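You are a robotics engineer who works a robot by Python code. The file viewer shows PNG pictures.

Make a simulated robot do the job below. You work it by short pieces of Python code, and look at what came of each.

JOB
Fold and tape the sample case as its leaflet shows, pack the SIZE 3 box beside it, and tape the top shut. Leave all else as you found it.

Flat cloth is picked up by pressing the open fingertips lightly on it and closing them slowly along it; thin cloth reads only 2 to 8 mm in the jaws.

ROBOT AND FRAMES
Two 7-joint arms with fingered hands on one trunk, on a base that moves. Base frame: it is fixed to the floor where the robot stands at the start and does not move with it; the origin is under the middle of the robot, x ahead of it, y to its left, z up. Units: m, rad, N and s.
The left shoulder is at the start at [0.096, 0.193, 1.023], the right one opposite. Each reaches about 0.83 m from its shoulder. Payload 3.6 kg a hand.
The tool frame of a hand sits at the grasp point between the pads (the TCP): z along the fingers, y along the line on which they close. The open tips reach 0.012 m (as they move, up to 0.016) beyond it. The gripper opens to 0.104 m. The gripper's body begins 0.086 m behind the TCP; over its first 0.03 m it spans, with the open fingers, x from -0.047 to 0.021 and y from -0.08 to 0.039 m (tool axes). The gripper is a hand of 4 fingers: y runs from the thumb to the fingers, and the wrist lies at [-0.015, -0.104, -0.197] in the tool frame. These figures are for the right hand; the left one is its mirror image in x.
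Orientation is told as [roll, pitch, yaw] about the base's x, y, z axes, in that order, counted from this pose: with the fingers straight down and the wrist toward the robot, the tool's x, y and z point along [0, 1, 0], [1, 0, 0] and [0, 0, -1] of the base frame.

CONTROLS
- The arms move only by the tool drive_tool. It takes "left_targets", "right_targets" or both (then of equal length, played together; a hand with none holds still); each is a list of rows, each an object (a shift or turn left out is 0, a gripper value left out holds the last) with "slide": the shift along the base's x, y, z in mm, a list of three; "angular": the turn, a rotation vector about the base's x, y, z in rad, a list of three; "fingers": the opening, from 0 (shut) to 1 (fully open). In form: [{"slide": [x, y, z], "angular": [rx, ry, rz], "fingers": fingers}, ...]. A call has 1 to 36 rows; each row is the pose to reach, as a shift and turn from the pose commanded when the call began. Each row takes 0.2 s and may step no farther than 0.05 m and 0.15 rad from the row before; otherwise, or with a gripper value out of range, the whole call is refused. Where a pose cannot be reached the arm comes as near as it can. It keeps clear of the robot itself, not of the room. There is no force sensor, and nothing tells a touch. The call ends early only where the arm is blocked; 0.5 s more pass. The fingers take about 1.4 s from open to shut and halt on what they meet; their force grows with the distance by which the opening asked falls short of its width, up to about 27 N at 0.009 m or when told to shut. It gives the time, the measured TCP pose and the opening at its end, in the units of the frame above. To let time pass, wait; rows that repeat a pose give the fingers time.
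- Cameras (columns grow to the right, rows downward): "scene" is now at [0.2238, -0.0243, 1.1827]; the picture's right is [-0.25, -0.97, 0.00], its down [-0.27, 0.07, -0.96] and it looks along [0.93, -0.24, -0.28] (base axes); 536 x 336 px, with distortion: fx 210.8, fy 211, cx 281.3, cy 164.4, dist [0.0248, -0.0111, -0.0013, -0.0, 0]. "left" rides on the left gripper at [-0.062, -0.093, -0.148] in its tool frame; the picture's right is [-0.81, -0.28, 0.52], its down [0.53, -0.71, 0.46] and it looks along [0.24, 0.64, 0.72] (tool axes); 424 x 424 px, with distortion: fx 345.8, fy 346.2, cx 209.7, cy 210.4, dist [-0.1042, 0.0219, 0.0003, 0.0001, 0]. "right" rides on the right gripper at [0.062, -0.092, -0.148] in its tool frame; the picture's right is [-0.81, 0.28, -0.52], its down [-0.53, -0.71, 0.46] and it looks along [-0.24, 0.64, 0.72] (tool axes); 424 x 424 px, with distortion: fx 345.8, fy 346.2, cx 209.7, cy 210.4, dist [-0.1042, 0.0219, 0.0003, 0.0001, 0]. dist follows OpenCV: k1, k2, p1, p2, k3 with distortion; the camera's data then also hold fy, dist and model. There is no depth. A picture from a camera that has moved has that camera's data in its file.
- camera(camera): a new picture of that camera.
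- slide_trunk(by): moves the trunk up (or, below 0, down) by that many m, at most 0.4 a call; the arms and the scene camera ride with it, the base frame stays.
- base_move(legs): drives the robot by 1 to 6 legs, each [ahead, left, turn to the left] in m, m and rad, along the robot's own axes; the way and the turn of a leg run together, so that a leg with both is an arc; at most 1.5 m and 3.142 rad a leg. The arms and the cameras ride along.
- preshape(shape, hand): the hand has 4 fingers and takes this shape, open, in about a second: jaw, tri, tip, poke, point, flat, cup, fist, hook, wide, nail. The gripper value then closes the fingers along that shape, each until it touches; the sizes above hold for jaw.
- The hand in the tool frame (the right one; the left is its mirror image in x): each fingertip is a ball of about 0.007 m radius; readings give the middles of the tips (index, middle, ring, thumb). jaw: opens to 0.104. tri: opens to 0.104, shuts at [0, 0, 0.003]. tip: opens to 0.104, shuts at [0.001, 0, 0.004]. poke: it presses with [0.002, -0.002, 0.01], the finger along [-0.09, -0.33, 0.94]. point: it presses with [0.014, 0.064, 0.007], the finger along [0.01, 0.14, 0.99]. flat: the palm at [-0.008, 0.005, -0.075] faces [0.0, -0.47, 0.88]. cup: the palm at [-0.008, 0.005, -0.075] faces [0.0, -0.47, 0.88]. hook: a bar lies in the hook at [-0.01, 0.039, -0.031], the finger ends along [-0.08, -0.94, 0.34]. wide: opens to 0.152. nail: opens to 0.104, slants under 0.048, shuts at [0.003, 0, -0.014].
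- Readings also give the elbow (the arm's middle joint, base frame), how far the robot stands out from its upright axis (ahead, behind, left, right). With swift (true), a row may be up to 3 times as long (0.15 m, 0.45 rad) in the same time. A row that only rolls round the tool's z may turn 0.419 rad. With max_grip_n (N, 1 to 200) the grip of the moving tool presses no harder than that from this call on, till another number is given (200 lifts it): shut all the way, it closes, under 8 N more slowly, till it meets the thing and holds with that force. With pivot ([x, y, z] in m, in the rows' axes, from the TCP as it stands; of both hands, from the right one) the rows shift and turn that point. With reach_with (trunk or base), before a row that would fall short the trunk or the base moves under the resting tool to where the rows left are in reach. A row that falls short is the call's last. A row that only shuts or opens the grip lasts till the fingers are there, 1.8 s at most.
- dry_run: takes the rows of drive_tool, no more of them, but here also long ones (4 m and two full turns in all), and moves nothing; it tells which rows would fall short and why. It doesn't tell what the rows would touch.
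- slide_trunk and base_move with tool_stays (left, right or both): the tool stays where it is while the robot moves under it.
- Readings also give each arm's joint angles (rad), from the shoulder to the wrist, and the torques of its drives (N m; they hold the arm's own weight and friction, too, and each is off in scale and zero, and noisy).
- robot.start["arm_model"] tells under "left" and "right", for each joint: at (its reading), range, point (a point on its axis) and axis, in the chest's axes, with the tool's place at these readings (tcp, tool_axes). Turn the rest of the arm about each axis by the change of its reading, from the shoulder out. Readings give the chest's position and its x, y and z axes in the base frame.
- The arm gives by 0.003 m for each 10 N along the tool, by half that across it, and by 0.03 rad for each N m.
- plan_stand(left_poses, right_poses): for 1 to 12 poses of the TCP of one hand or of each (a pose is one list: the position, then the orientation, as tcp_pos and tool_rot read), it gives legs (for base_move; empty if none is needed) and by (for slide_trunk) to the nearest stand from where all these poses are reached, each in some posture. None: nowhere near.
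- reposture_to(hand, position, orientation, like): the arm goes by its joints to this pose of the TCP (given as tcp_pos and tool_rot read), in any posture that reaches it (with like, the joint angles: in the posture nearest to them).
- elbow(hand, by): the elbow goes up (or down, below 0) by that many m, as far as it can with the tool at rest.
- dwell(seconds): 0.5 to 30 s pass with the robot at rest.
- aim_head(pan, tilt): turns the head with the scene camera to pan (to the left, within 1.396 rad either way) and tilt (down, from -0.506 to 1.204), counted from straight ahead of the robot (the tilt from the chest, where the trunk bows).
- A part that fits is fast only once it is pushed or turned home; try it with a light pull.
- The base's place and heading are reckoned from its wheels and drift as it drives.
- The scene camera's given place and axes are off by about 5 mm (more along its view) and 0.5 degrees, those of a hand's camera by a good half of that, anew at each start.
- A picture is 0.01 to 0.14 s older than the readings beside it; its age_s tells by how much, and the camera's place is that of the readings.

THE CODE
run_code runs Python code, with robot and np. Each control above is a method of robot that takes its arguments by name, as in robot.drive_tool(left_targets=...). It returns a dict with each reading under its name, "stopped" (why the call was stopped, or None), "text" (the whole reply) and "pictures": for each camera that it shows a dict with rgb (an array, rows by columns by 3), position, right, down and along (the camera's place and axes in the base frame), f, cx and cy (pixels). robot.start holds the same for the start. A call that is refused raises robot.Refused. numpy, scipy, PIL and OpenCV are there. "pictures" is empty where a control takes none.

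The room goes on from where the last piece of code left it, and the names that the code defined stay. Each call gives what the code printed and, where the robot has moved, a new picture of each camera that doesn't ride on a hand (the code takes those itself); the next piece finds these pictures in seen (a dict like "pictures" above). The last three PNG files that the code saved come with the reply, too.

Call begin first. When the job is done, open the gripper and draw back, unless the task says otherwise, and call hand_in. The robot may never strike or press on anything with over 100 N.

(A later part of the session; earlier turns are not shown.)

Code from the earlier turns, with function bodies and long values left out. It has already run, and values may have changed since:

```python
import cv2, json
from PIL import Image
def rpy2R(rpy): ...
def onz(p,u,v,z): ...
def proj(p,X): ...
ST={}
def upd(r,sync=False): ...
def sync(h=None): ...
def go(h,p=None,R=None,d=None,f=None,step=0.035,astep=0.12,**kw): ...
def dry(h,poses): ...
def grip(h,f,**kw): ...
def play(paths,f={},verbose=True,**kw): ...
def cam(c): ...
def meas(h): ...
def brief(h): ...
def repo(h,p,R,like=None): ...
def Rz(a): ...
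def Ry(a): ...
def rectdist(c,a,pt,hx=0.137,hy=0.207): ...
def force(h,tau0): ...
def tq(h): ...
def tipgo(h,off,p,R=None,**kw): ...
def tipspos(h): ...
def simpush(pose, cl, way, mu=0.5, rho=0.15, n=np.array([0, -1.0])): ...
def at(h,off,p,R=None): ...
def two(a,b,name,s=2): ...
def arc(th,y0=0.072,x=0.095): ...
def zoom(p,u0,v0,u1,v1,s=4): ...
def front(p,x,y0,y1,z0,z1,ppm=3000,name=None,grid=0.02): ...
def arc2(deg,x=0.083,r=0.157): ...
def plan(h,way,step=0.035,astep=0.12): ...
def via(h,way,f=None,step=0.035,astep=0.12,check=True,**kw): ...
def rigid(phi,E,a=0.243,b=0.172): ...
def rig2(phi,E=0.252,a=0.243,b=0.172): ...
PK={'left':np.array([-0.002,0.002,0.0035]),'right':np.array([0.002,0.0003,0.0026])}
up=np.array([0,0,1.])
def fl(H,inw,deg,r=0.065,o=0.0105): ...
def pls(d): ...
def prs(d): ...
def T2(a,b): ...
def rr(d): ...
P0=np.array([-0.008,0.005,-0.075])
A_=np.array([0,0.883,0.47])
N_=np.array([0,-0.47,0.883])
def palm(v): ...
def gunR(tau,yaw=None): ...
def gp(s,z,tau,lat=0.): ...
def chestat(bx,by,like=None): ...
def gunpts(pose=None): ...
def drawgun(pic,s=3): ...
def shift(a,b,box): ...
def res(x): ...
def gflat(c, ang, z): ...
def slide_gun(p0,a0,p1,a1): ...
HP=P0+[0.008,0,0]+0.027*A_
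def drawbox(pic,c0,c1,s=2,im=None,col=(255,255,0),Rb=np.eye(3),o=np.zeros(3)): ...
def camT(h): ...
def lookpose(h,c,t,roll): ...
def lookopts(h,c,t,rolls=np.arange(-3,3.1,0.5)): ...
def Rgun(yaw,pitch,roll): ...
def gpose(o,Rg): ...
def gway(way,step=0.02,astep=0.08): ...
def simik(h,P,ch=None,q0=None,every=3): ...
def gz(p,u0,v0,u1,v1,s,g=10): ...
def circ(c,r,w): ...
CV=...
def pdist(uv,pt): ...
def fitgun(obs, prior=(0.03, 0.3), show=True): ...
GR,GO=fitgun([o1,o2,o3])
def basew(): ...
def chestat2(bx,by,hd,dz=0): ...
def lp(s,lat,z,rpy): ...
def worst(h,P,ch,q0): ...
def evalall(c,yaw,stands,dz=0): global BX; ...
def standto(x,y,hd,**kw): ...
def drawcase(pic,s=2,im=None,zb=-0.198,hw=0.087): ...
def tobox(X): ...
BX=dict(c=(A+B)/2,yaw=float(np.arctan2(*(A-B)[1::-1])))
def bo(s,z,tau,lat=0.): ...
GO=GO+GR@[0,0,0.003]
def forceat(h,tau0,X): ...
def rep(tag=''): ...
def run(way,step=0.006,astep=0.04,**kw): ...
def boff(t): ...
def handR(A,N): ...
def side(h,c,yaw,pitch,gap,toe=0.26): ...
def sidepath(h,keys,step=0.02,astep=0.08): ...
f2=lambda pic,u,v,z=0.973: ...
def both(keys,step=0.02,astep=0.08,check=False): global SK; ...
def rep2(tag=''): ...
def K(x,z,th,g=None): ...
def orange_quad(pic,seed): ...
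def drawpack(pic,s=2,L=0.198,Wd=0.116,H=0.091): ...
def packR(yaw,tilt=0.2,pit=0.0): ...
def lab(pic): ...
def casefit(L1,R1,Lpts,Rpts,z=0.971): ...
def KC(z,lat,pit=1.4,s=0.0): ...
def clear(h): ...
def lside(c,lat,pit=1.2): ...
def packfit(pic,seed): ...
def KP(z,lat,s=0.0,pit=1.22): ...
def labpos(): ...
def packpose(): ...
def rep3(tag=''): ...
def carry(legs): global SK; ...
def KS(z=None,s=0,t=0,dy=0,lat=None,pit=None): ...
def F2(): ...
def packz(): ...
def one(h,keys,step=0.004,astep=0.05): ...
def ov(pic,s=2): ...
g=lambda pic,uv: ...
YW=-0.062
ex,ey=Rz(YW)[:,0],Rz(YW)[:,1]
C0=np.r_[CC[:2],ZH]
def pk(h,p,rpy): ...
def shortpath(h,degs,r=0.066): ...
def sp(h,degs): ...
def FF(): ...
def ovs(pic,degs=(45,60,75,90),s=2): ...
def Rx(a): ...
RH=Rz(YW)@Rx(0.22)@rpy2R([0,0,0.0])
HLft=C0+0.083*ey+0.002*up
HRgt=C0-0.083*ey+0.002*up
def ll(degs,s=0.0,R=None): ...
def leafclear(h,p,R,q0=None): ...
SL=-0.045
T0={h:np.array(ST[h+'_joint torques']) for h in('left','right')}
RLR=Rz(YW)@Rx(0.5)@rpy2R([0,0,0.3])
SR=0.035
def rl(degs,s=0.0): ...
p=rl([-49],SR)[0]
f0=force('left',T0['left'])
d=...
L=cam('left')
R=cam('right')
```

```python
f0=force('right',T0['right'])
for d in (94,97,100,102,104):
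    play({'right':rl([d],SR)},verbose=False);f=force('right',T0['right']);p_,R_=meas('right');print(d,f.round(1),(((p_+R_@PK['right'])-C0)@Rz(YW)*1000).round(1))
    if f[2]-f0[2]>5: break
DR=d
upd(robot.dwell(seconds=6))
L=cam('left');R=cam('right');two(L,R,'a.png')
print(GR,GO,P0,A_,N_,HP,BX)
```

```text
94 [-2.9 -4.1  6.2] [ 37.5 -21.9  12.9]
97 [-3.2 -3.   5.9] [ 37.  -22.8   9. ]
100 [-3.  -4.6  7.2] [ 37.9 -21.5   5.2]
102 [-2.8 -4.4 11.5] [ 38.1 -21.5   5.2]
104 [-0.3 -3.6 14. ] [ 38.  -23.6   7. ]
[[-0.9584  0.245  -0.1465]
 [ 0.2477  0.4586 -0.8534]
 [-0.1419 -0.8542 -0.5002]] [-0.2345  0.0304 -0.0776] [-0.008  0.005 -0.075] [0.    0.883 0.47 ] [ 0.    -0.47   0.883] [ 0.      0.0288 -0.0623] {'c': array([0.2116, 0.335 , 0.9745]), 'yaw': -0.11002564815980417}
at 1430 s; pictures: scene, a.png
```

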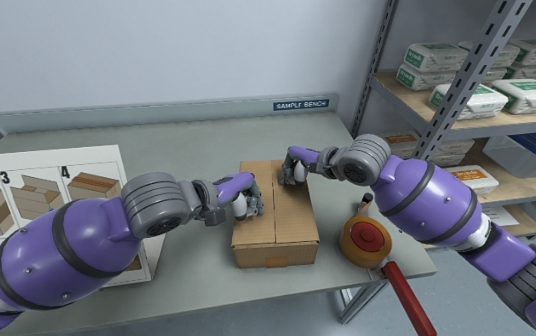

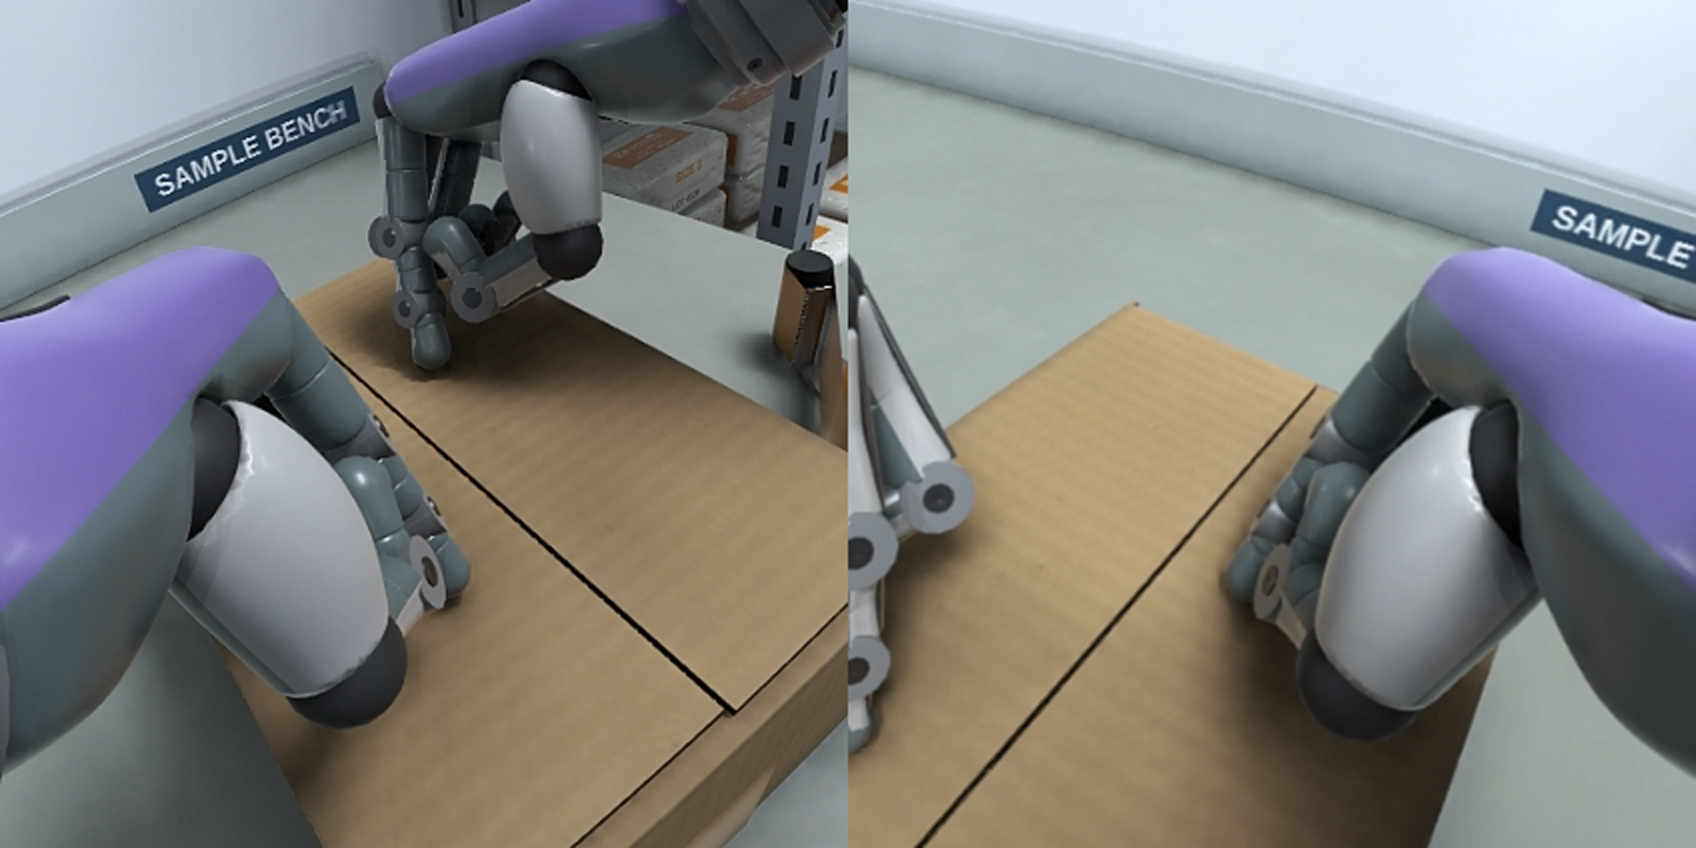

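```python
for z in (0.885,0.888,0.891,0.894):
    A=[onz(L,u/2-.25,v/2-.25,z) for u,v in((727,711),(340,362))];B=[onz(R,u/2-.25,v/2-.25,z) for u,v in((468,386),(72,846))]
    print(z,[((x-C0)@Rz(YW)*1000).round(1)[:2].tolist() for x in A+B])
P={'left':ll([95,85,75,65],SL),'right':rl([95,85,75,65],SR)}
for h,sg in(('left',1),('right',-1)):
    p,R_=P[h][-1];P[h]+=[(p+[0,sg*0.01*k,0.03*k],R_) for k in(1,2,3,4)]
play(P)
L=cam('left');R=cam('right')
def ovl(pic,degs=(45,60,75,90),s=2):
    im=cv2.resize(pic['rgb'],None,fx=s,fy=s,interpolation=cv2.INTER_CUBIC)
    for H,inw in((HLft,-ey),(HRgt,ey)):
        for d,col in zip(degs,[(255,0,0),(255,255,0),(0,255,0),(0,255,255)]):
            E=fl(H-0.002*up,inw,d,0.083,0);X=np.array([H+0.117*ex,E+0.117*ex,E,E-0.117*ex,H-0.117*ex]);uv=(proj(pic,X)+.5)*s-.5
            cv2.polylines(im,[np.round(uv*16).astype(np.int32)],False,col,1,cv2.LINE_AA,4)
    return im
Image.fromarray(np.hstack([ovl(L),ovl(R)])).save('a.png')
```

```text
0.885 [[-120.9, -4.0], [60.7, -2.4], [125.6, 1.1], [-58.9, -3.6]]
0.888 [[-121.6, -2.6], [56.5, -1.0], [121.8, -0.2], [-59.1, -4.8]]
0.891 [[-122.3, -1.2], [52.3, 0.3], [118.1, -1.6], [-59.3, -6.1]]
0.894 [[-122.9, 0.2], [48.1, 1.7], [114.3, -2.9], [-59.5, -7.4]]
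left: p=[0.1354 0.4344 1.0474] rpy=[-0.424 -0.149 -0.382] open=0.0 err=[ 1.3  1.4 -1.1] aerr=[ 0.002 -0.    -0.002]
right: p=[0.2144 0.2775 1.048 ] rpy=[ 0.477 -0.139  0.197] open=0.0001 err=[ 3.3 -0.   0.2] aerr=[-0.005  0.002 -0.007]
at 1432 s; pictures: scene, a.png
```

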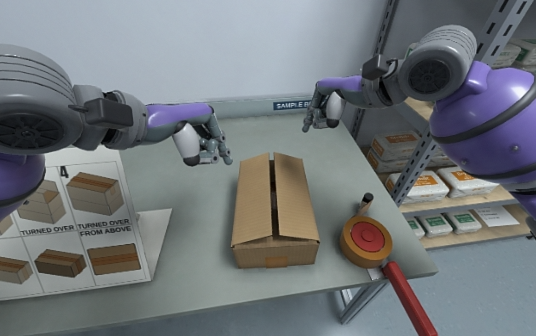

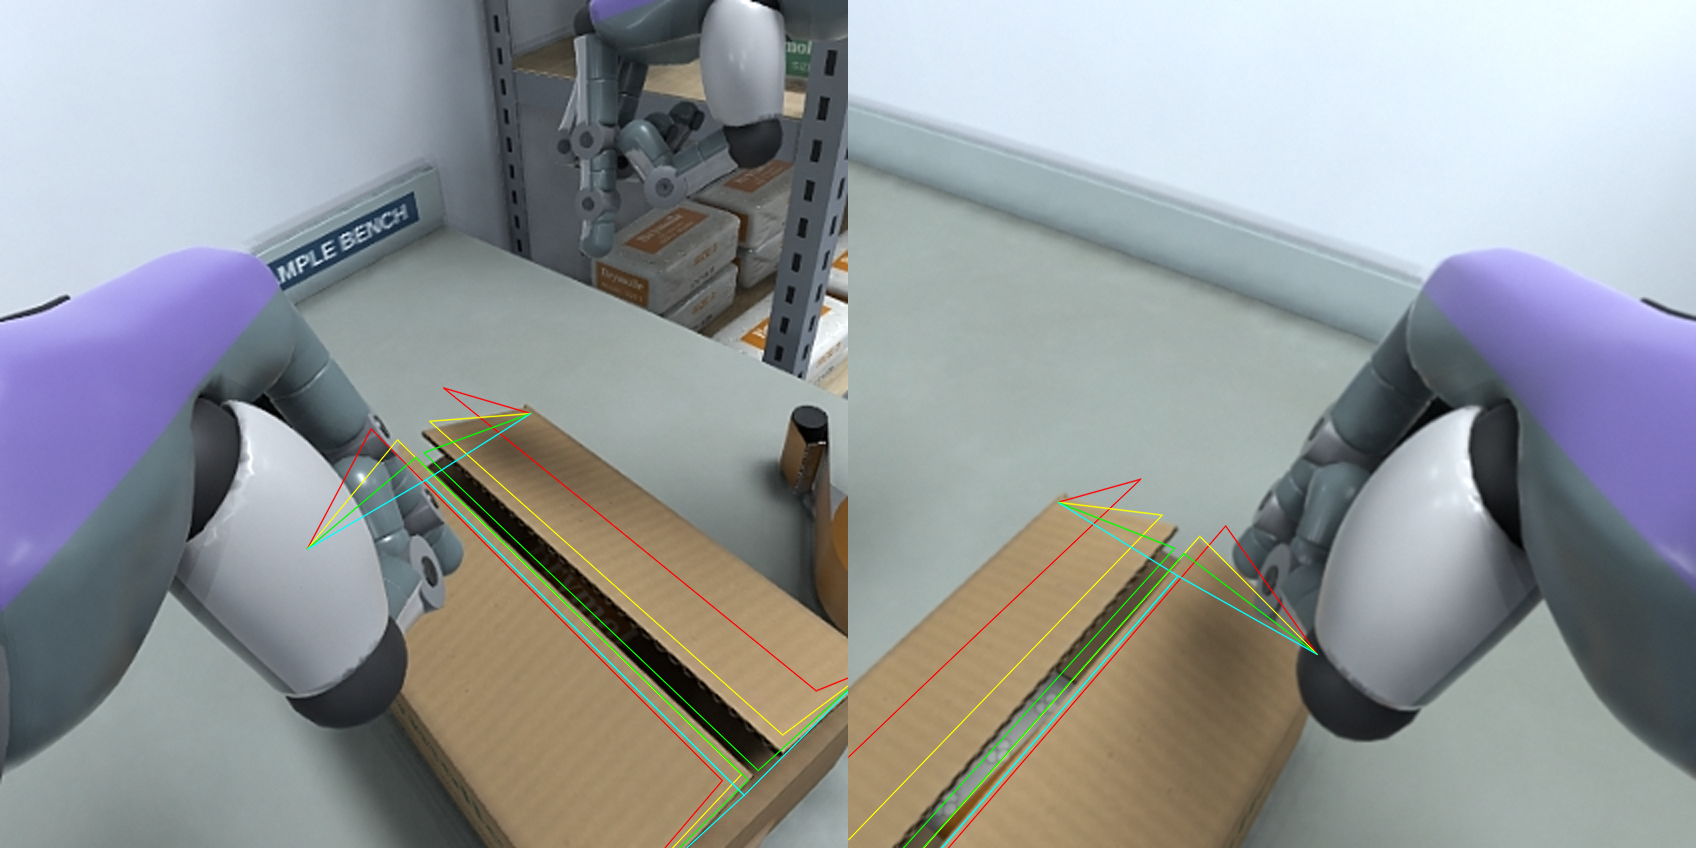

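```python
go('left',d=[0.02,0.02,0.05],verbose=False)
standto(-0.41,0.32,0.0)
upd(robot.preshape(shape='hook',hand='right'));sync('right')
lookopts('right',[-0.02,0.12,1.13],[0.0,0.115,0.81])
print(np.round(ST['right_joint angles'],2))
r=upd(robot.aim_head(pan=-0.25,tilt=0.75))
```

```text
None []
base [-0.407   0.3193] 0.003 chest [-0.3577  0.3196  1.1783] bow 0.49 travel [-0.401, 0.135] elbows [-0.1553  0.7571  1.0903] [-0.1334 -0.0739  1.0475]
-3.0 [0.023 0.102 0.952] [0.28 0.76 2.36] [ 2.23  0.76 -1.81  1.97  1.64 -1.65 -0.98] 0.36 wrist [0.04 0.19 1.16]
-2.5 [0.012 0.089 0.952] [0.25 0.74 1.84] [ 2.18  0.82 -1.75  1.88  1.71 -1.65 -0.63] 0.36 wrist [0.06 0.15 1.16]
-2.0 [-0.004  0.082  0.951] [0.24 0.7  1.33] [ 2.1   0.93 -1.64  1.86  1.74 -1.64 -0.25] 0.36 wrist [0.07 0.11 1.16]
-1.5 [-0.021  0.084  0.95 ] [0.25 0.67 0.84] [ 1.94  1.06 -1.44  1.91  1.72 -1.62  0.18] 0.39 wrist [0.05 0.07 1.16]
-1.0 [-0.036  0.094  0.948] [0.28 0.65 0.36] [ 1.69  1.18 -1.16  2.03  1.67 -1.58  0.65] 0.43 wrist [0.02 0.04 1.16]
-0.5 [-0.043  0.11   0.948] [ 0.32  0.64 -0.12] [ 1.4   1.27 -0.86  2.19  1.57 -1.51  1.17] 0.32 wrist [-0.03  0.03  1.16]
0.0 [-0.043  0.127  0.948] [ 0.36  0.64 -0.59] [ 1.2   1.31 -0.68  2.36  1.43 -1.46  1.76] 0.15 wrist [-0.07  0.05  1.15]
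0.5 [-0.034  0.142  0.948] [ 0.39  0.66 -1.07] [ 1.16  1.25 -0.66  2.5   1.25 -1.55  2.41] 0.01 wrist [-0.1   0.08  1.15]
2.5 [0.025 0.129 0.952] [ 0.35  0.76 -3.1 ] [ 2.25  0.76 -1.84  2.21  1.47 -1.64 -1.52] 0.3 wrist [-0.03  0.21  1.15]
3.0 [0.026 0.112 0.952] [0.31 0.77 2.66] [ 2.25  0.74 -1.83  2.05  1.59 -1.65 -1.17] 0.36 wrist [0.01 0.2  1.16]
[ 1.43  0.76 -0.64  2.01  1.14 -1.27  0.81]
at 1438 s; pictures: scene
```

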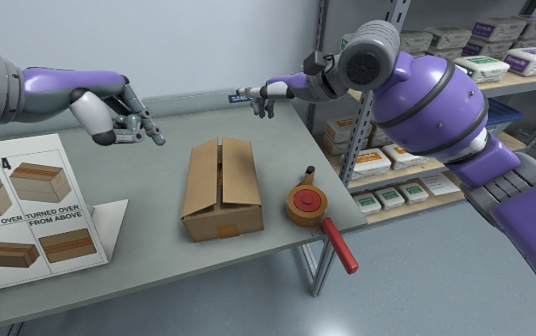

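```python
RG_=[0,1.08,1.45];yh=0.115
p,Rr=at('right',HP,[-0.053,yh+0.08,0.93],RG_);print(p,(p+Rr@[-0.015,-0.104,-0.197]).round(3))
via('right',[(np.array([0.03,0.17,1.03]),[0.3,0.4,0.6])],verbose=False)
repo('right',p,Rr,like=[1.8,0.62,-1.91,1.98,1.2,-1.66,0.07]);print(np.round(ST['right_joint angles'],2),tipspos('right'))
R=cam('right');S=cam('scene')
im=drawbox(R,[-0.115,yh-0.01,0.794],[0.02,yh+0.01,0.824],2)
Image.fromarray(im).save('a.png')
im=drawbox(S,[-0.115,yh-0.01,0.794],[0.02,yh+0.01,0.824],3);Image.fromarray(im[300:1000,500:1400]).save('b.png')
```

```text
[-0.0613  0.127   0.9261] [-0.031  0.249  1.111]
None right: p=[-0.0632  0.1268  0.926 ] rpy=[0.008 1.081 1.458] open=0.0398 err=[-1.9 -0.1 -0.1] aerr=[-0.001  0.004  0.001]
[ 1.98  0.64 -1.68  2.16  1.46 -1.91  0.08] [[-0.0679  0.1575  0.905 ]
 [-0.0493  0.1515  0.898 ]
 [-0.0318  0.1518  0.9057]
 [-0.1047  0.1929  0.9036]]
at 1442 s; pictures: scene, a.png, b.png
```

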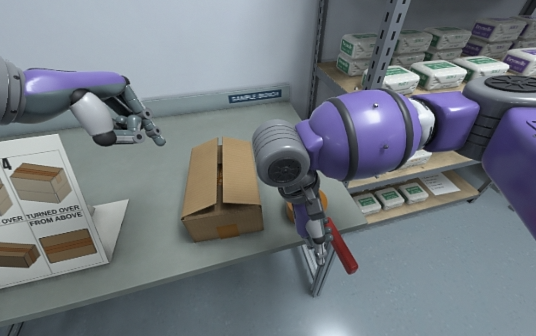

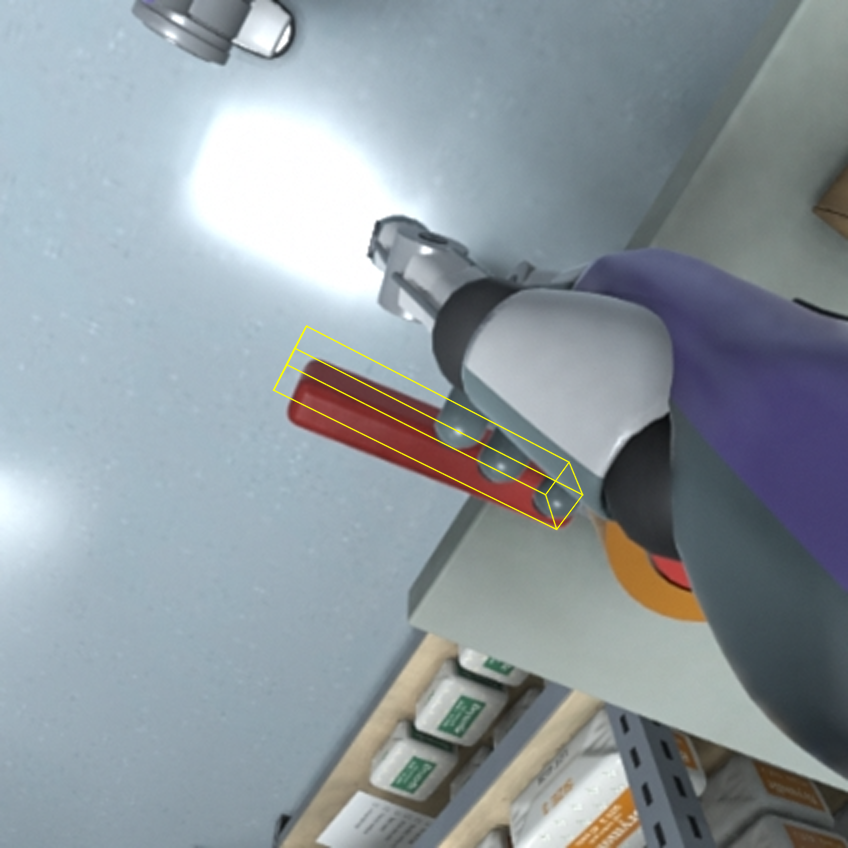

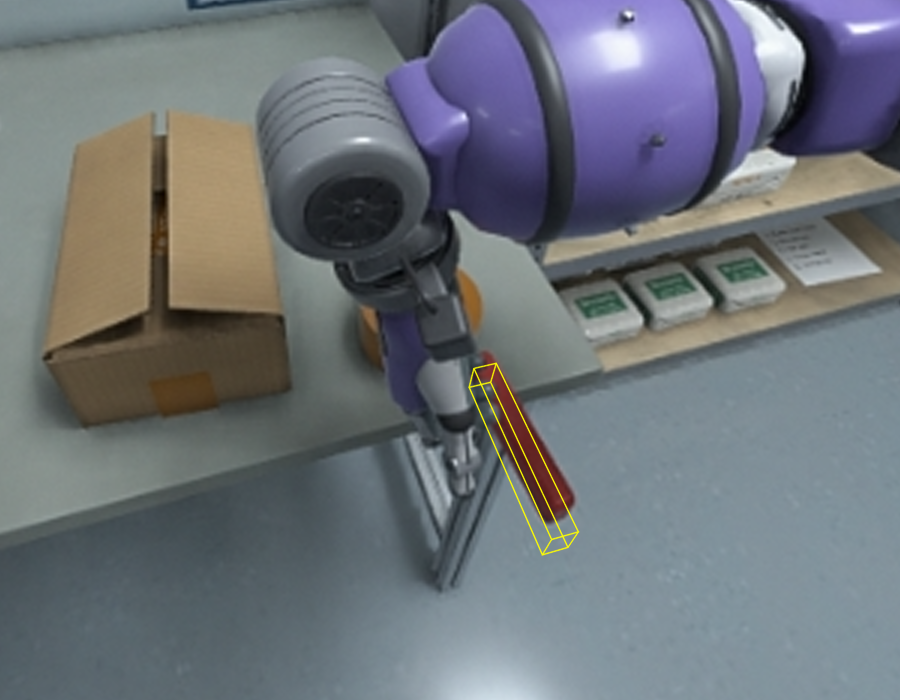

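```python
f=lambda pic,uv,z:onz(pic,uv[0]/2-.25,uv[1]/2-.25,z)
print('top right edge',f(R,(292,421),0.823),f(R,(470,493),0.823),f(R,(566,529),0.823))
print('bottom left edge',f(R,(315,360),0.795),f(R,(436,411),0.795))
print('end',f(R,(288,405),0.823))
print('bench corner',f(R,(411,622),0.78),f(R,(487,503),0.78),f(R,(645,252),0.78),f(R,(820,0),0.78))
def hb(pic,c,a,s=2,im=None): return drawbox(pic,[-0.063,-0.01,0.794],[0.063,0.01,0.824],s,im,(255,255,0),Rz(a),np.r_[c,0])
Image.fromarray(hb(R,[-0.038,0.109],0.085,4)[500:1300,450:1350]).save('a.png')
```

```text
top right edge [-0.1026  0.0957  0.823 ] [-0.0221  0.1019  0.823 ] [0.0244 0.1066 0.823 ]
bottom left edge [-0.1049  0.1132  0.795 ] [-0.047   0.1177  0.795 ]
end [-0.107   0.1014  0.823 ]
bench corner [ 0.0069 -0.0046  0.78  ] [0.0036 0.0809 0.78  ] [-0.0013  0.2216  0.78  ] [0.0019 0.3392 0.78  ]
at 1442 s; pictures: a.png
```

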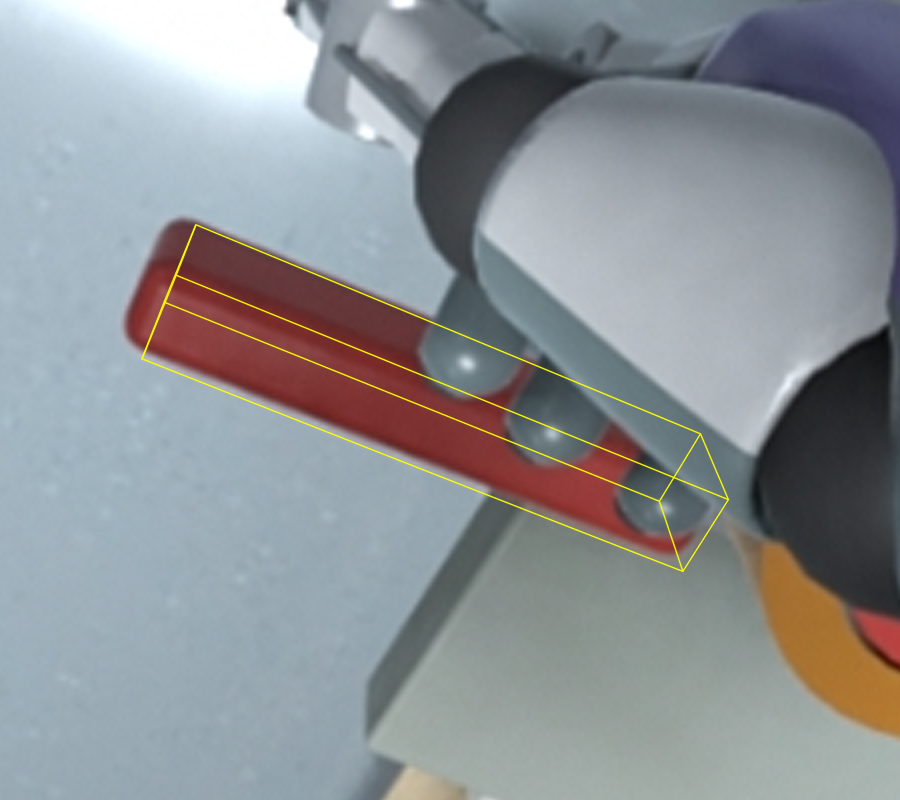

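```python
yh=0.1085;RG_=[0,1.08,1.51]
T0R=np.array(ST['right_joint torques'])
via('right',[at('right',HP,[-0.055,yh+0.078,0.86],RG_),at('right',HP,[-0.055,yh+0.076,0.805],RG_)],step=0.015)
print(tipspos('right'),force('right',T0R).round(1));T0R=np.array(ST['right_joint torques'])
Ra=cam('right')
via('right',[at('right',HP,[-0.052,yh+0.04,0.805],RG_)],step=0.008)
print(tipspos('right'),force('right',T0R).round(1))
Rb=cam('right');Image.fromarray(np.hstack([hb(Ra,[-0.042,0.109],0.085),hb(Rb,[-0.042,0.109],0.085)])).save('a.png')
```

```text
right: p=[-0.0587  0.1168  0.8013] rpy=[0.003 1.082 1.513] open=0.0398 err=[0.4 0.7 0.2] aerr=[-0.002  0.002  0.   ]
[[-0.0652  0.1471  0.7803]
 [-0.0462  0.1422  0.7733]
 [-0.0288  0.1435  0.7811]
 [-0.104   0.1803  0.7787]] [ 0.2 -0.3 -0.1]
right: p=[-0.0564  0.0786  0.8004] rpy=[0.003 1.079 1.511] open=0.0398 err=[-0.2 -1.4 -0.7] aerr=[ 0.001  0.001 -0.002]
[[-0.0628  0.109   0.7795]
 [-0.0438  0.1041  0.7724]
 [-0.0264  0.1054  0.7803]
 [-0.1015  0.1423  0.778 ]] [ 0.5  0.2 -1. ]
at 1446 s; pictures: scene, a.png
```

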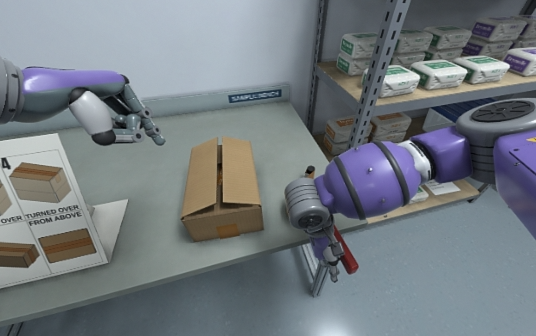

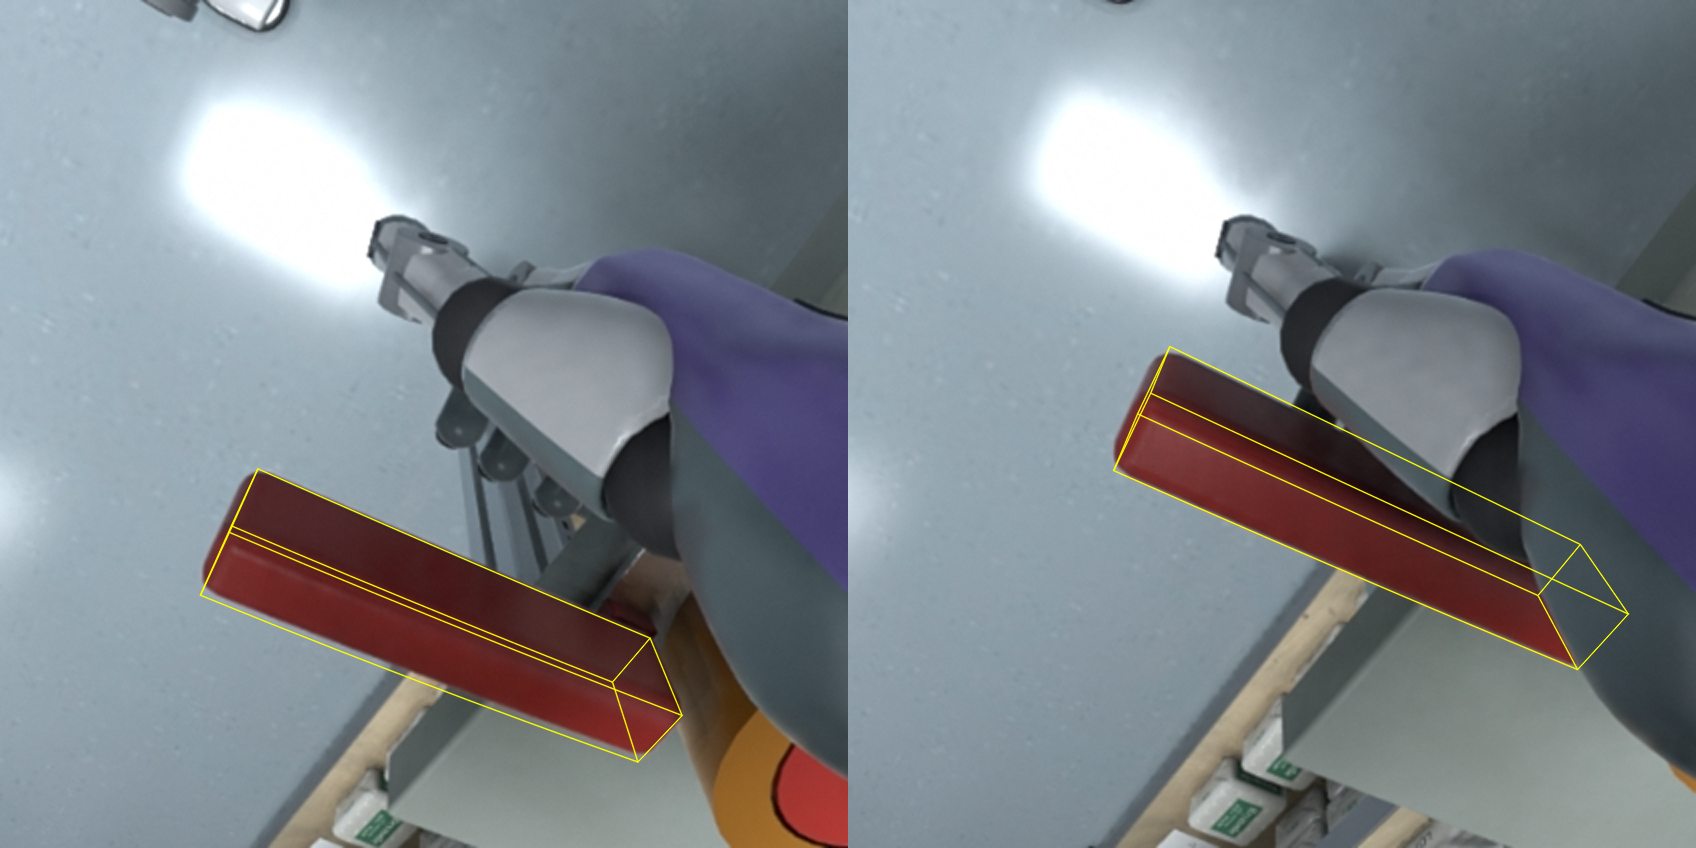

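```python
via('right',[at('right',HP,[-0.051,yh+0.015,0.805],RG_),at('right',HP,[-0.051,yh+0.015,0.808],RG_)],step=0.006)
Ra=cam('right');print(force('right',T0R).round(1))
grip('right',0,max_grip_n=10);print(ST['right_opening'],palm(ST['right_fingertips']))
grip('right',0,max_grip_n=200);upd(robot.dwell(seconds=3));print(ST['right_opening'],palm(ST['right_fingertips']),force('right',T0R).round(1))
Rb=cam('right');Image.fromarray(np.hstack([hb(Ra,[-0.042,0.109],0.085),hb(Rb,[-0.042,0.109],0.085)])).save('a.png')
o,Rg=gunpts();print(o,Rg.round(2))
```

```text
right: p=[-0.0543  0.0554  0.8039] rpy=[0.001 1.079 1.511] open=0.0398 err=[ 0.9  0.4 -0.2] aerr=[0.001 0.    0.   ]
[ 0.7  0.7 -0. ]
right: p=[-0.0544  0.0551  0.8035] rpy=[0.006 1.083 1.516] open=0.0291 err=[ 0.7  0.  -0.6] aerr=[-0.003  0.003  0.001]
0.0291 [[ 0.0085  0.0452  0.0384]
 [-0.0101  0.0263  0.0363]
 [-0.0273  0.0419  0.041 ]
 [ 0.049   0.0535  0.0079]]
right: p=[-0.0541  0.0553  0.8035] rpy=[0.005 1.081 1.514] open=0.0235 err=[ 1.1  0.2 -0.6] aerr=[-0.001  0.002 -0.   ]
0.0105 [[ 0.007   0.0121  0.0372]
 [-0.0103  0.0046  0.0328]
 [-0.0274  0.0108  0.0297]
 [ 0.0491  0.0543  0.0084]] [-0.6 -0.5 -1.1]
[0.1843 0.1226 0.8106] [[ 0.97 -0.18  0.16]
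 [ 0.18  0.98  0.03]
 [-0.16 -0.    0.99]]
at 1452 s; pictures: scene, a.png
```

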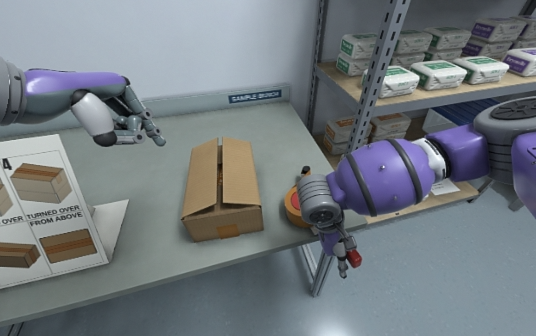

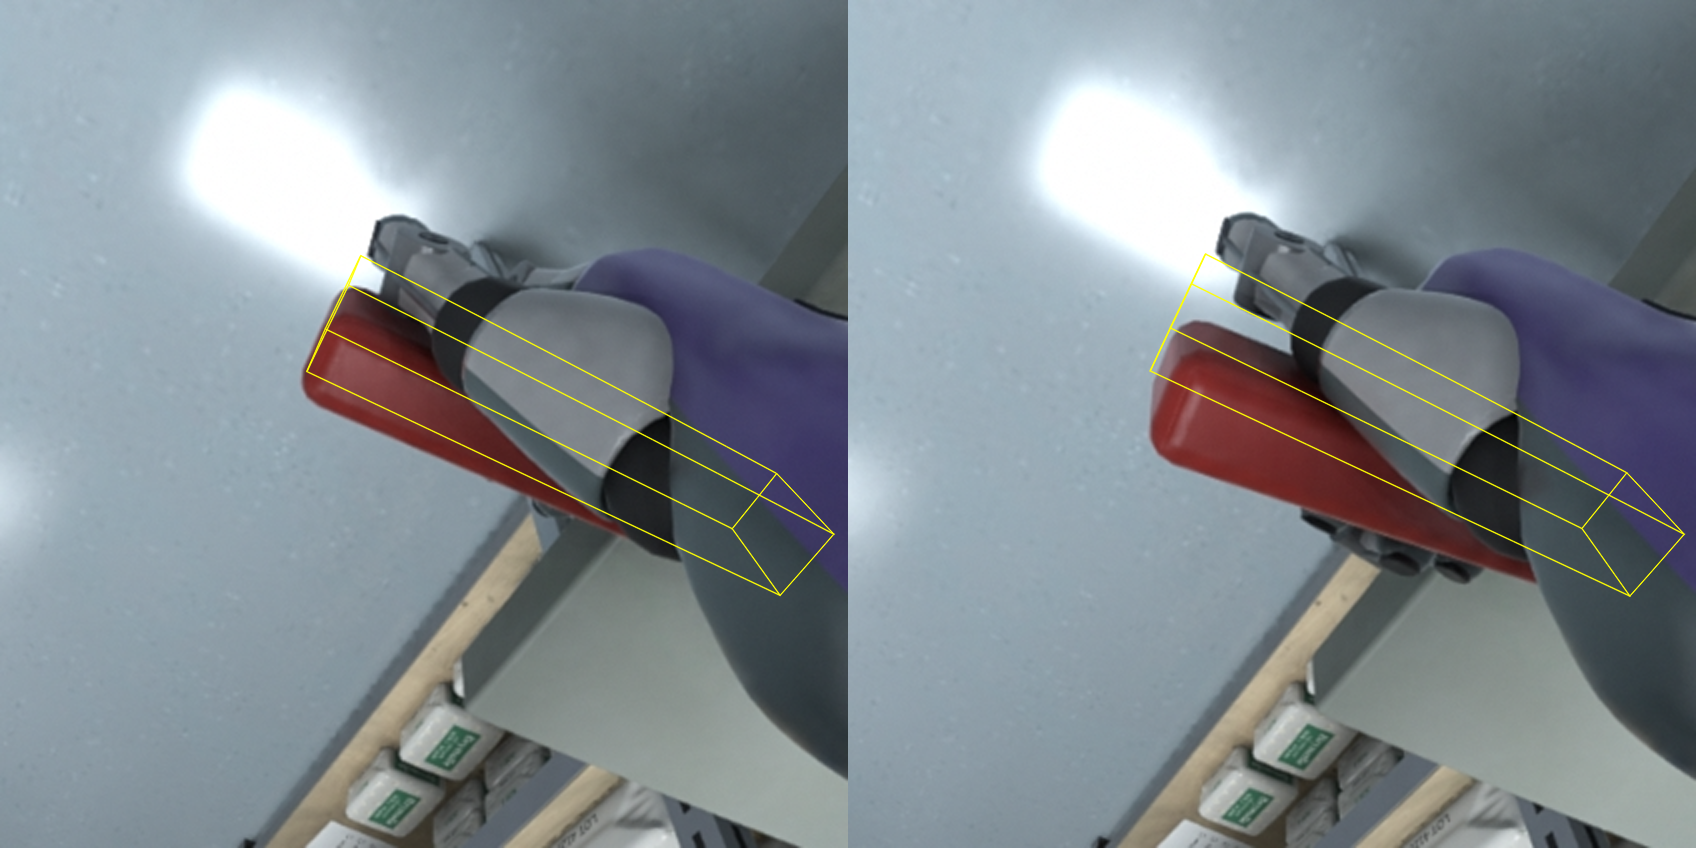

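```python
lookopts('left',[0.10,0.46,1.13],[0.10,0.13,0.85])
print(np.round(ST['left_joint angles'],2),brief('left'))
```

```text
-3.0 [0.097 0.298 1.039] [ 1.17  1.4  -3.08] [ 1.07  0.09 -0.22  2.07  0.96 -1.85  2.97] 0.03 wrist [0.01 0.47 1.16]
-2.5 [0.08  0.302 1.034] [-1.8   1.36 -0.08] [ 1.13  0.55 -0.51  2.06  1.32 -1.28  2.56] 0.45 wrist [0.02 0.5  1.12]
-2.0 [0.069 0.31  1.024] [-1.63  0.99 -0.25] [ 1.17  0.67 -0.62  1.94  1.58 -1.1   1.87] 0.57 wrist [0.04 0.52 1.1 ]
-1.5 [0.065 0.321 1.011] [-1.45  0.63 -0.44] [ 1.22  0.64 -0.65  1.75  1.78 -1.16  1.18] 0.76 wrist [0.08 0.53 1.08]
-1.0 [0.069 0.332 0.999] [-1.22  0.31 -0.67] [ 1.34  0.58 -0.71  1.54  1.9  -1.3   0.58] 0.71 wrist [0.12 0.53 1.08]
-0.5 [0.082 0.34  0.989] [-0.95  0.04 -0.95] [ 1.48  0.5  -0.78  1.34  1.92 -1.45  0.04] 0.56 wrist [0.16 0.52 1.1 ]
0.0 [0.098 0.344 0.985] [-0.6  -0.13 -1.29] [ 1.63  0.44 -0.9   1.21  1.93 -1.53 -0.44] 0.48 wrist [0.18 0.5  1.12]
0.5 [0.115 0.341 0.988] [-0.22 -0.16 -1.67] [ 1.75  0.41 -1.03  1.19  1.93 -1.53 -0.88] 0.47 wrist [0.19 0.47 1.16]
1.0 [0.129 0.334 0.996] [ 0.14 -0.05 -2.04] [ 1.83  0.42 -1.09  1.29  1.87 -1.5  -1.24] 0.51 wrist [0.17 0.44 1.19]
1.5 [0.135 0.324 1.009] [ 0.45  0.17 -2.35] [ 1.85  0.46 -1.11  1.47  1.76 -1.44 -1.56] 0.56 wrist [0.13 0.43 1.21]
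2.0 [0.133 0.312 1.022] [ 0.7   0.47 -2.6 ] [ 1.82  0.52 -1.1   1.69  1.63 -1.37 -1.88] 0.64 wrist [0.09 0.42 1.21]
2.5 [0.122 0.303 1.033] [ 0.9   0.81 -2.8 ] [ 1.74  0.6  -1.06  1.89  1.49 -1.28 -2.24] 0.63 wrist [0.05 0.43 1.2 ]
[ 1.54  0.94 -0.61  2.24  1.32 -1.33  0.91] left: p=[0.0553 0.4155 1.0986] rpy=[-0.423 -0.149 -0.32 ] open=0.0 err=[-0.3 -0.   0.2] aerr=[-0.001  0.    -0.   ]
at 1452 s; pictures: none, as the robot has not moved
```

```python
p,Rr=lookpose('left',[0.10,0.47,1.14],[0.10,0.13,0.85],-0.7);print(leafclear('left',p,Rr))
via('left',[(p,Rr)])
L0=cam('left')
for dz in (0.015,0.015,0.02,0.02):
    go('right',d=[0,0,dz],step=0.004,verbose=False);print(ST['right_opening'],palm(ST['right_fingertips'])[:3,1:].ravel(),force('right',T0R).round(1))
upd(robot.dwell(seconds=1))
L=cam('left');Image.fromarray(np.hstack([drawgun(L0,2),drawgun(L,2)])).save('a.png')
```

```text
([0.118, 0.118], array([0.15, 0.54, 1.1 ]), 0.6, 0.0)
left: p=[0.0754 0.3478 1.0021] rpy=[-1.067  0.138 -0.828] open=0.0 err=[-0.6 -0.2  0.1] aerr=[-0.005  0.001  0.001]
0.0052 [0.0031 0.0358 0.0014 0.0311 0.0063 0.0274] [-1.5 -0.1 -1.3]
0.0048 [0.0031 0.0358 0.0014 0.0311 0.0063 0.0274] [-1.5 -0.2 -2.5]
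0.0045 [ 0.0021  0.0351 -0.001   0.0311  0.0063  0.0274] [-1.9 -0.2 -3. ]
0.0045 [ 0.0021  0.0351 -0.001   0.0311  0.0063  0.0274] [-1.7 -0.7 -3.2]
at 1460 s; pictures: scene, a.png
```

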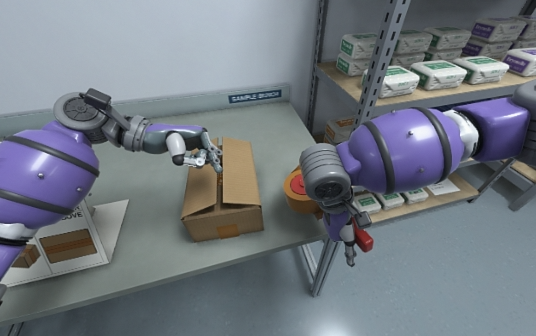

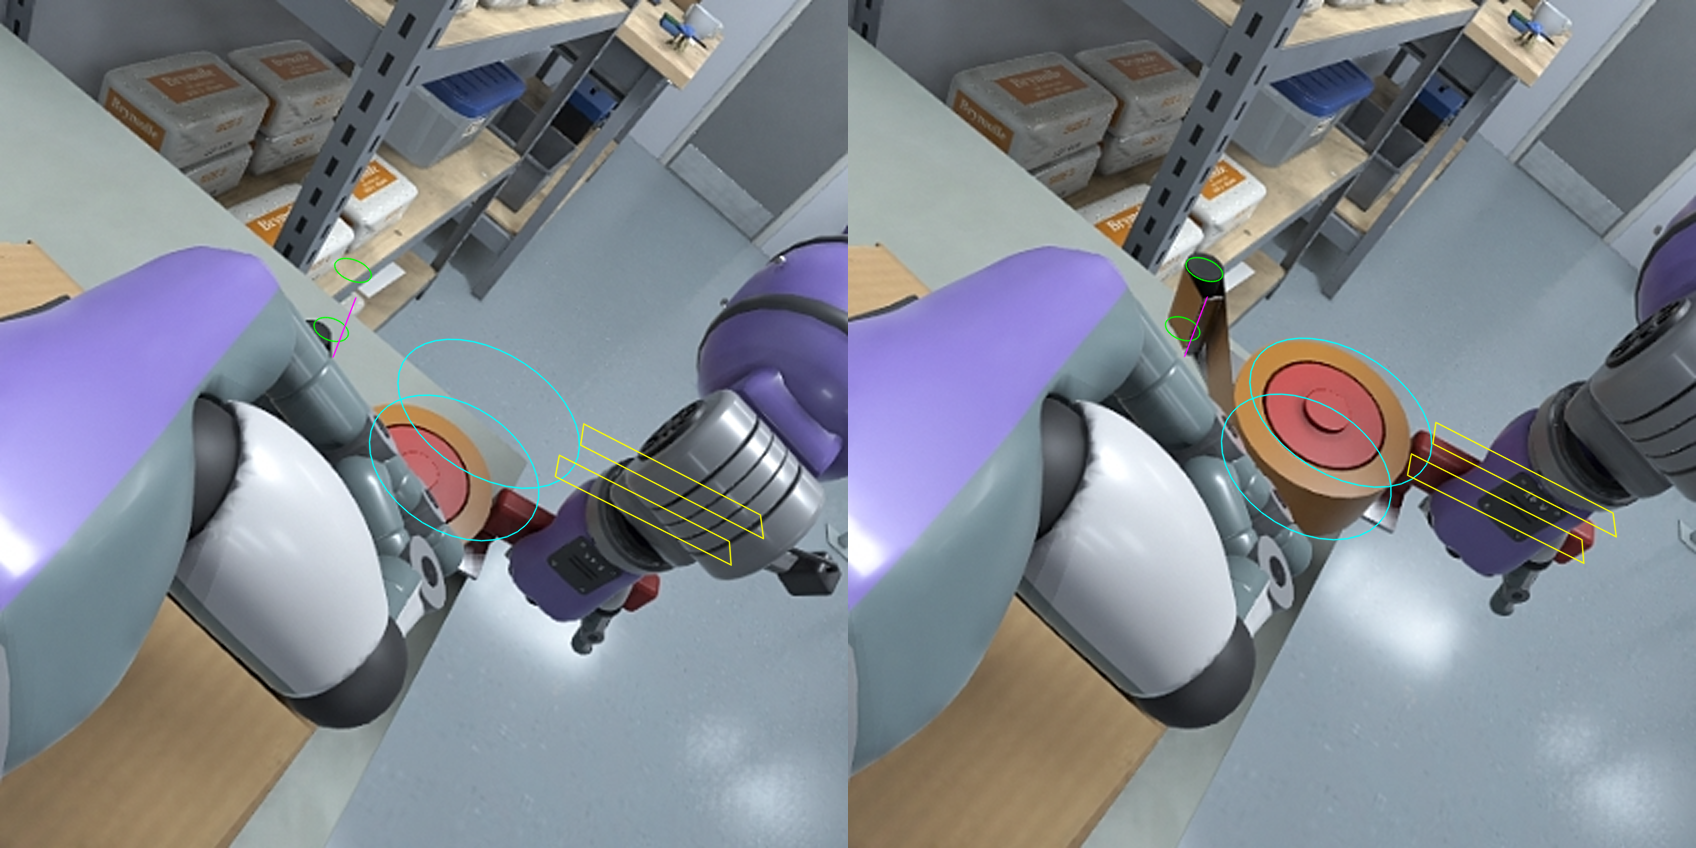

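```python
P=gway([([0.21,0.11,0.86],gunR(60,0)),([0.12,0.12,0.84],gunR(20,0))],step=0.012,astep=0.06)
print(len(P));simik('right',P,every=8)
k=max(1,int(np.ceil(len(P)/36)));t=dry('right',P[::-1][::k][::-1]);print(t)
if t.startswith('every'):
    play({'right':P});upd(robot.dwell(seconds=1.5));print(ST['right_opening'],palm(ST['right_fingertips'])[:3,1:].ravel(),np.round(ST['right_joint angles'],2))
    L=cam('left');Image.fromarray(drawgun(L,3)).save('a.png');PL1=(L,meas('right'))
```

```text
40
0 [ 2.05  0.85 -1.93  2.17  1.32 -1.65 -0.13] 0.0 0.34 el [-0.11 -0.09  1.16] wr [-0.03  0.17  1.06]
8 [ 1.97  0.98 -1.72  2.06  1.63 -1.44 -0.27] 0.0 0.45 el [-0.14 -0.12  1.15] wr [0.01 0.12 1.09]
16 [ 1.78  1.09 -1.46  1.91  1.98 -1.31 -0.45] 0.0 0.6 el [-0.17 -0.13  1.13] wr [0.04 0.06 1.1 ]
24 [ 1.2   1.02 -0.72  1.74  2.17 -1.42 -0.5 ] 0.0 0.59 el [-0.21 -0.13  1.05] wr [ 0.06 -0.01  1.07]
32 [ 1.17  0.88 -0.51  1.59  2.29 -1.59 -0.16] 0.0 0.42 el [-0.19 -0.1   1.02] wr [ 0.09 -0.03  1.08]
39 [ 1.32  0.75 -0.57  1.37  2.39 -1.73  0.21] 0.0 0.28 el [-0.15 -0.07  1.03] wr [ 0.13 -0.02  1.09]
every row is in reach
right fingertips at the last pose, as now bent (base frame): [[0.862, -0.496, 1.074], [0.867, -0.502, 1.058], [0.872, -0.498, 1.042], [0.892, -0.442, 1.112]]
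right: p=[0.0137 0.168  1.0615] rpy=[1.41  0.078 1.025] open=0.0016 err=[-1.7  0.8  0.6] aerr=[-0.002  0.    -0.002]
0.0015 [-0.0032  0.0327 -0.0044  0.0276 -0.0009  0.0242] [ 1.67  0.95 -1.23  1.39  2.74 -1.54 -0.06]
at 1471 s; pictures: scene, a.png
```

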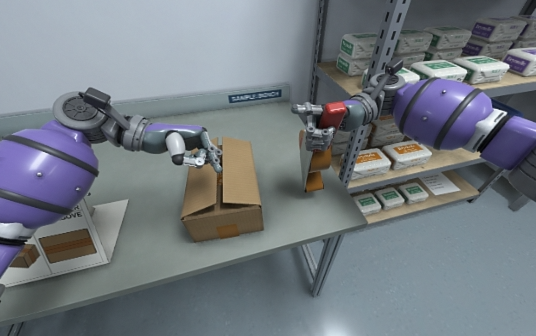

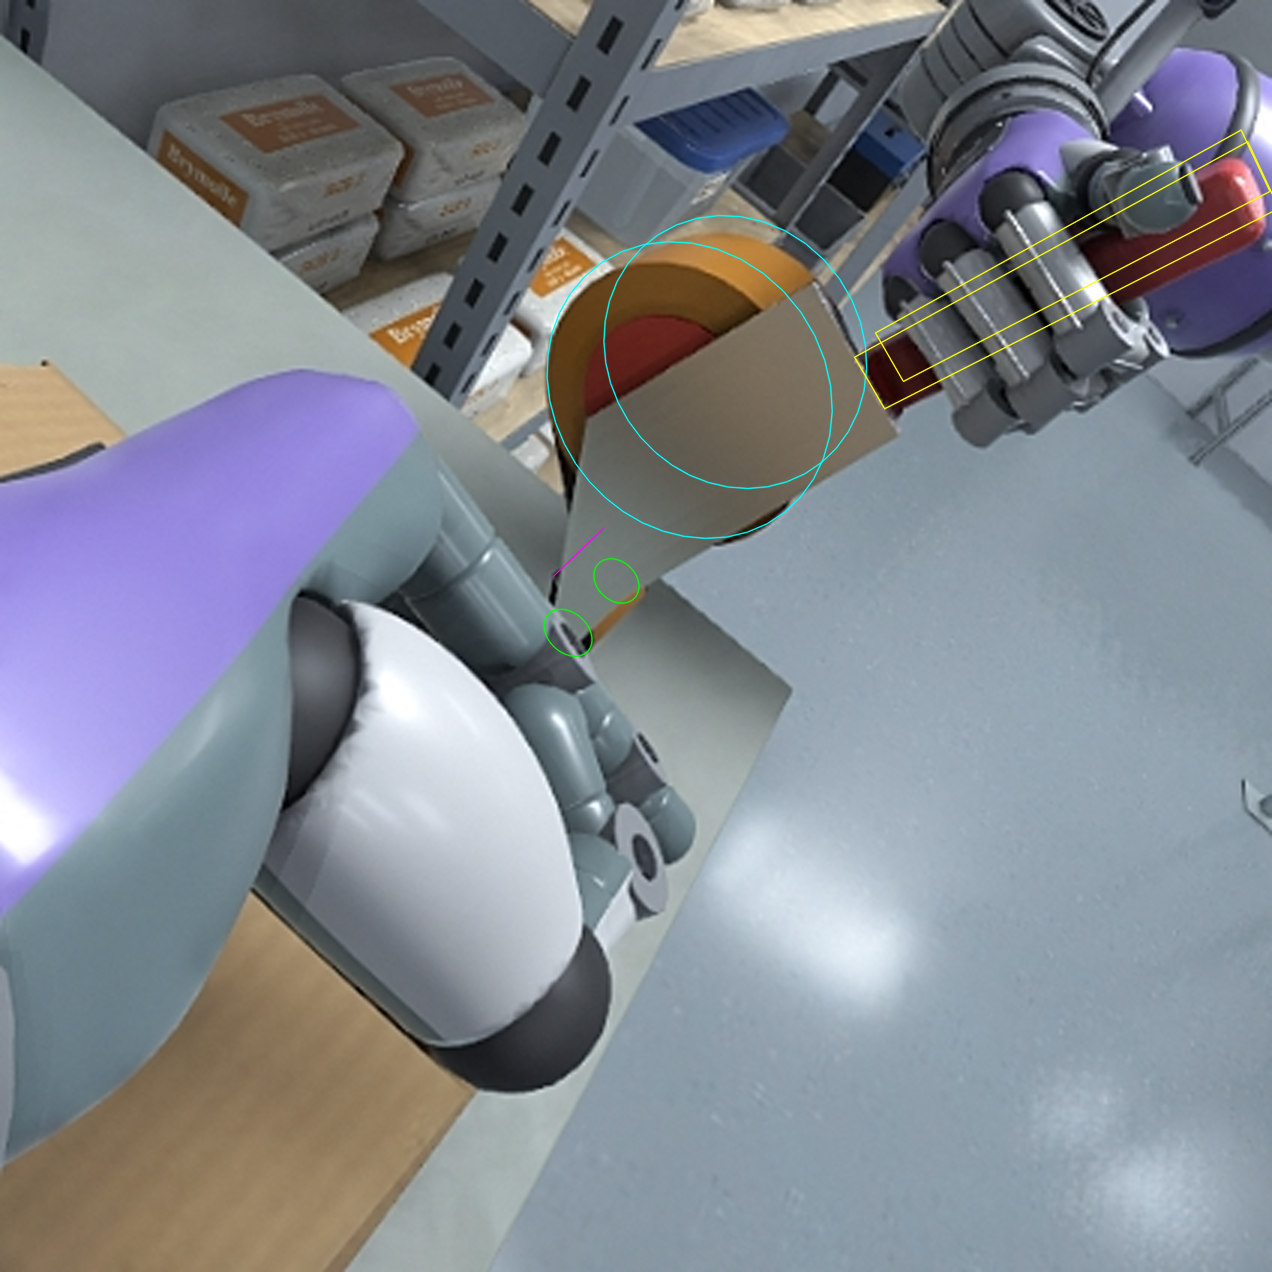

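```python
print({k:(v.shape,v.mean(0).round(4)) for k,v in CV.items()})
play({'right':gway([([0.12,0.12,0.89],gunR(20,0))],step=0.015)},verbose=False)
p,Rr=lookpose('left',[0.12,0.47,1.13],[0.13,0.13,0.88],-0.9);print(leafclear('left',p,Rr));via('left',[(p,Rr)])
r=upd(robot.aim_head(pan=-0.38,tilt=0.5));upd(robot.dwell(seconds=3))
L=cam('left');S=cam('scene');PL1=(L,meas('right'));PS1=(S,meas('right'))
print(ST['right_opening'],palm(ST['right_fingertips'])[:3,1:].ravel())
Image.fromarray(drawgun(L,3)).save('a.png')
im=drawgun(S,6);c=(proj(S,gunpts()[0]+[0,0,0.12])[0]*6).astype(int);x0,y0=c[0]-450,max(0,c[1]-600);print(x0,y0)
Image.fromarray(im[y0:y0+1100,x0:x0+900]).save('b.png')
```

```text
{'RL': ((241, 3), array([-0.1065,  0.0594, -0.024 ])), 'RR': ((241, 3), array([-0.1065,  0.0594,  0.024 ])), 'rL': ((241, 3), array([ 0.   , -0.   , -0.024])), 'rR': ((241, 3), array([ 0.   , -0.   ,  0.024])), 'h1': ((30, 3), array([-0.2325,  0.0403, -0.0138])), 'h2': ((30, 3), array([-0.2325,  0.0227,  0.0138]))}
([0.108, 0.108], array([0.15, 0.54, 1.08]), 0.67, 0.0)
left: p=[0.0946 0.3336 1.0049] rpy=[-1.235  0.202 -0.702] open=0.0 err=[-0.7 -0.9 -0.5] aerr=[-0.006  0.006  0.002]
0.0011 [-0.0032  0.0327 -0.0044  0.0276 -0.0015  0.0239]
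1307 601
at 1477 s; pictures: scene, a.png, b.png
```

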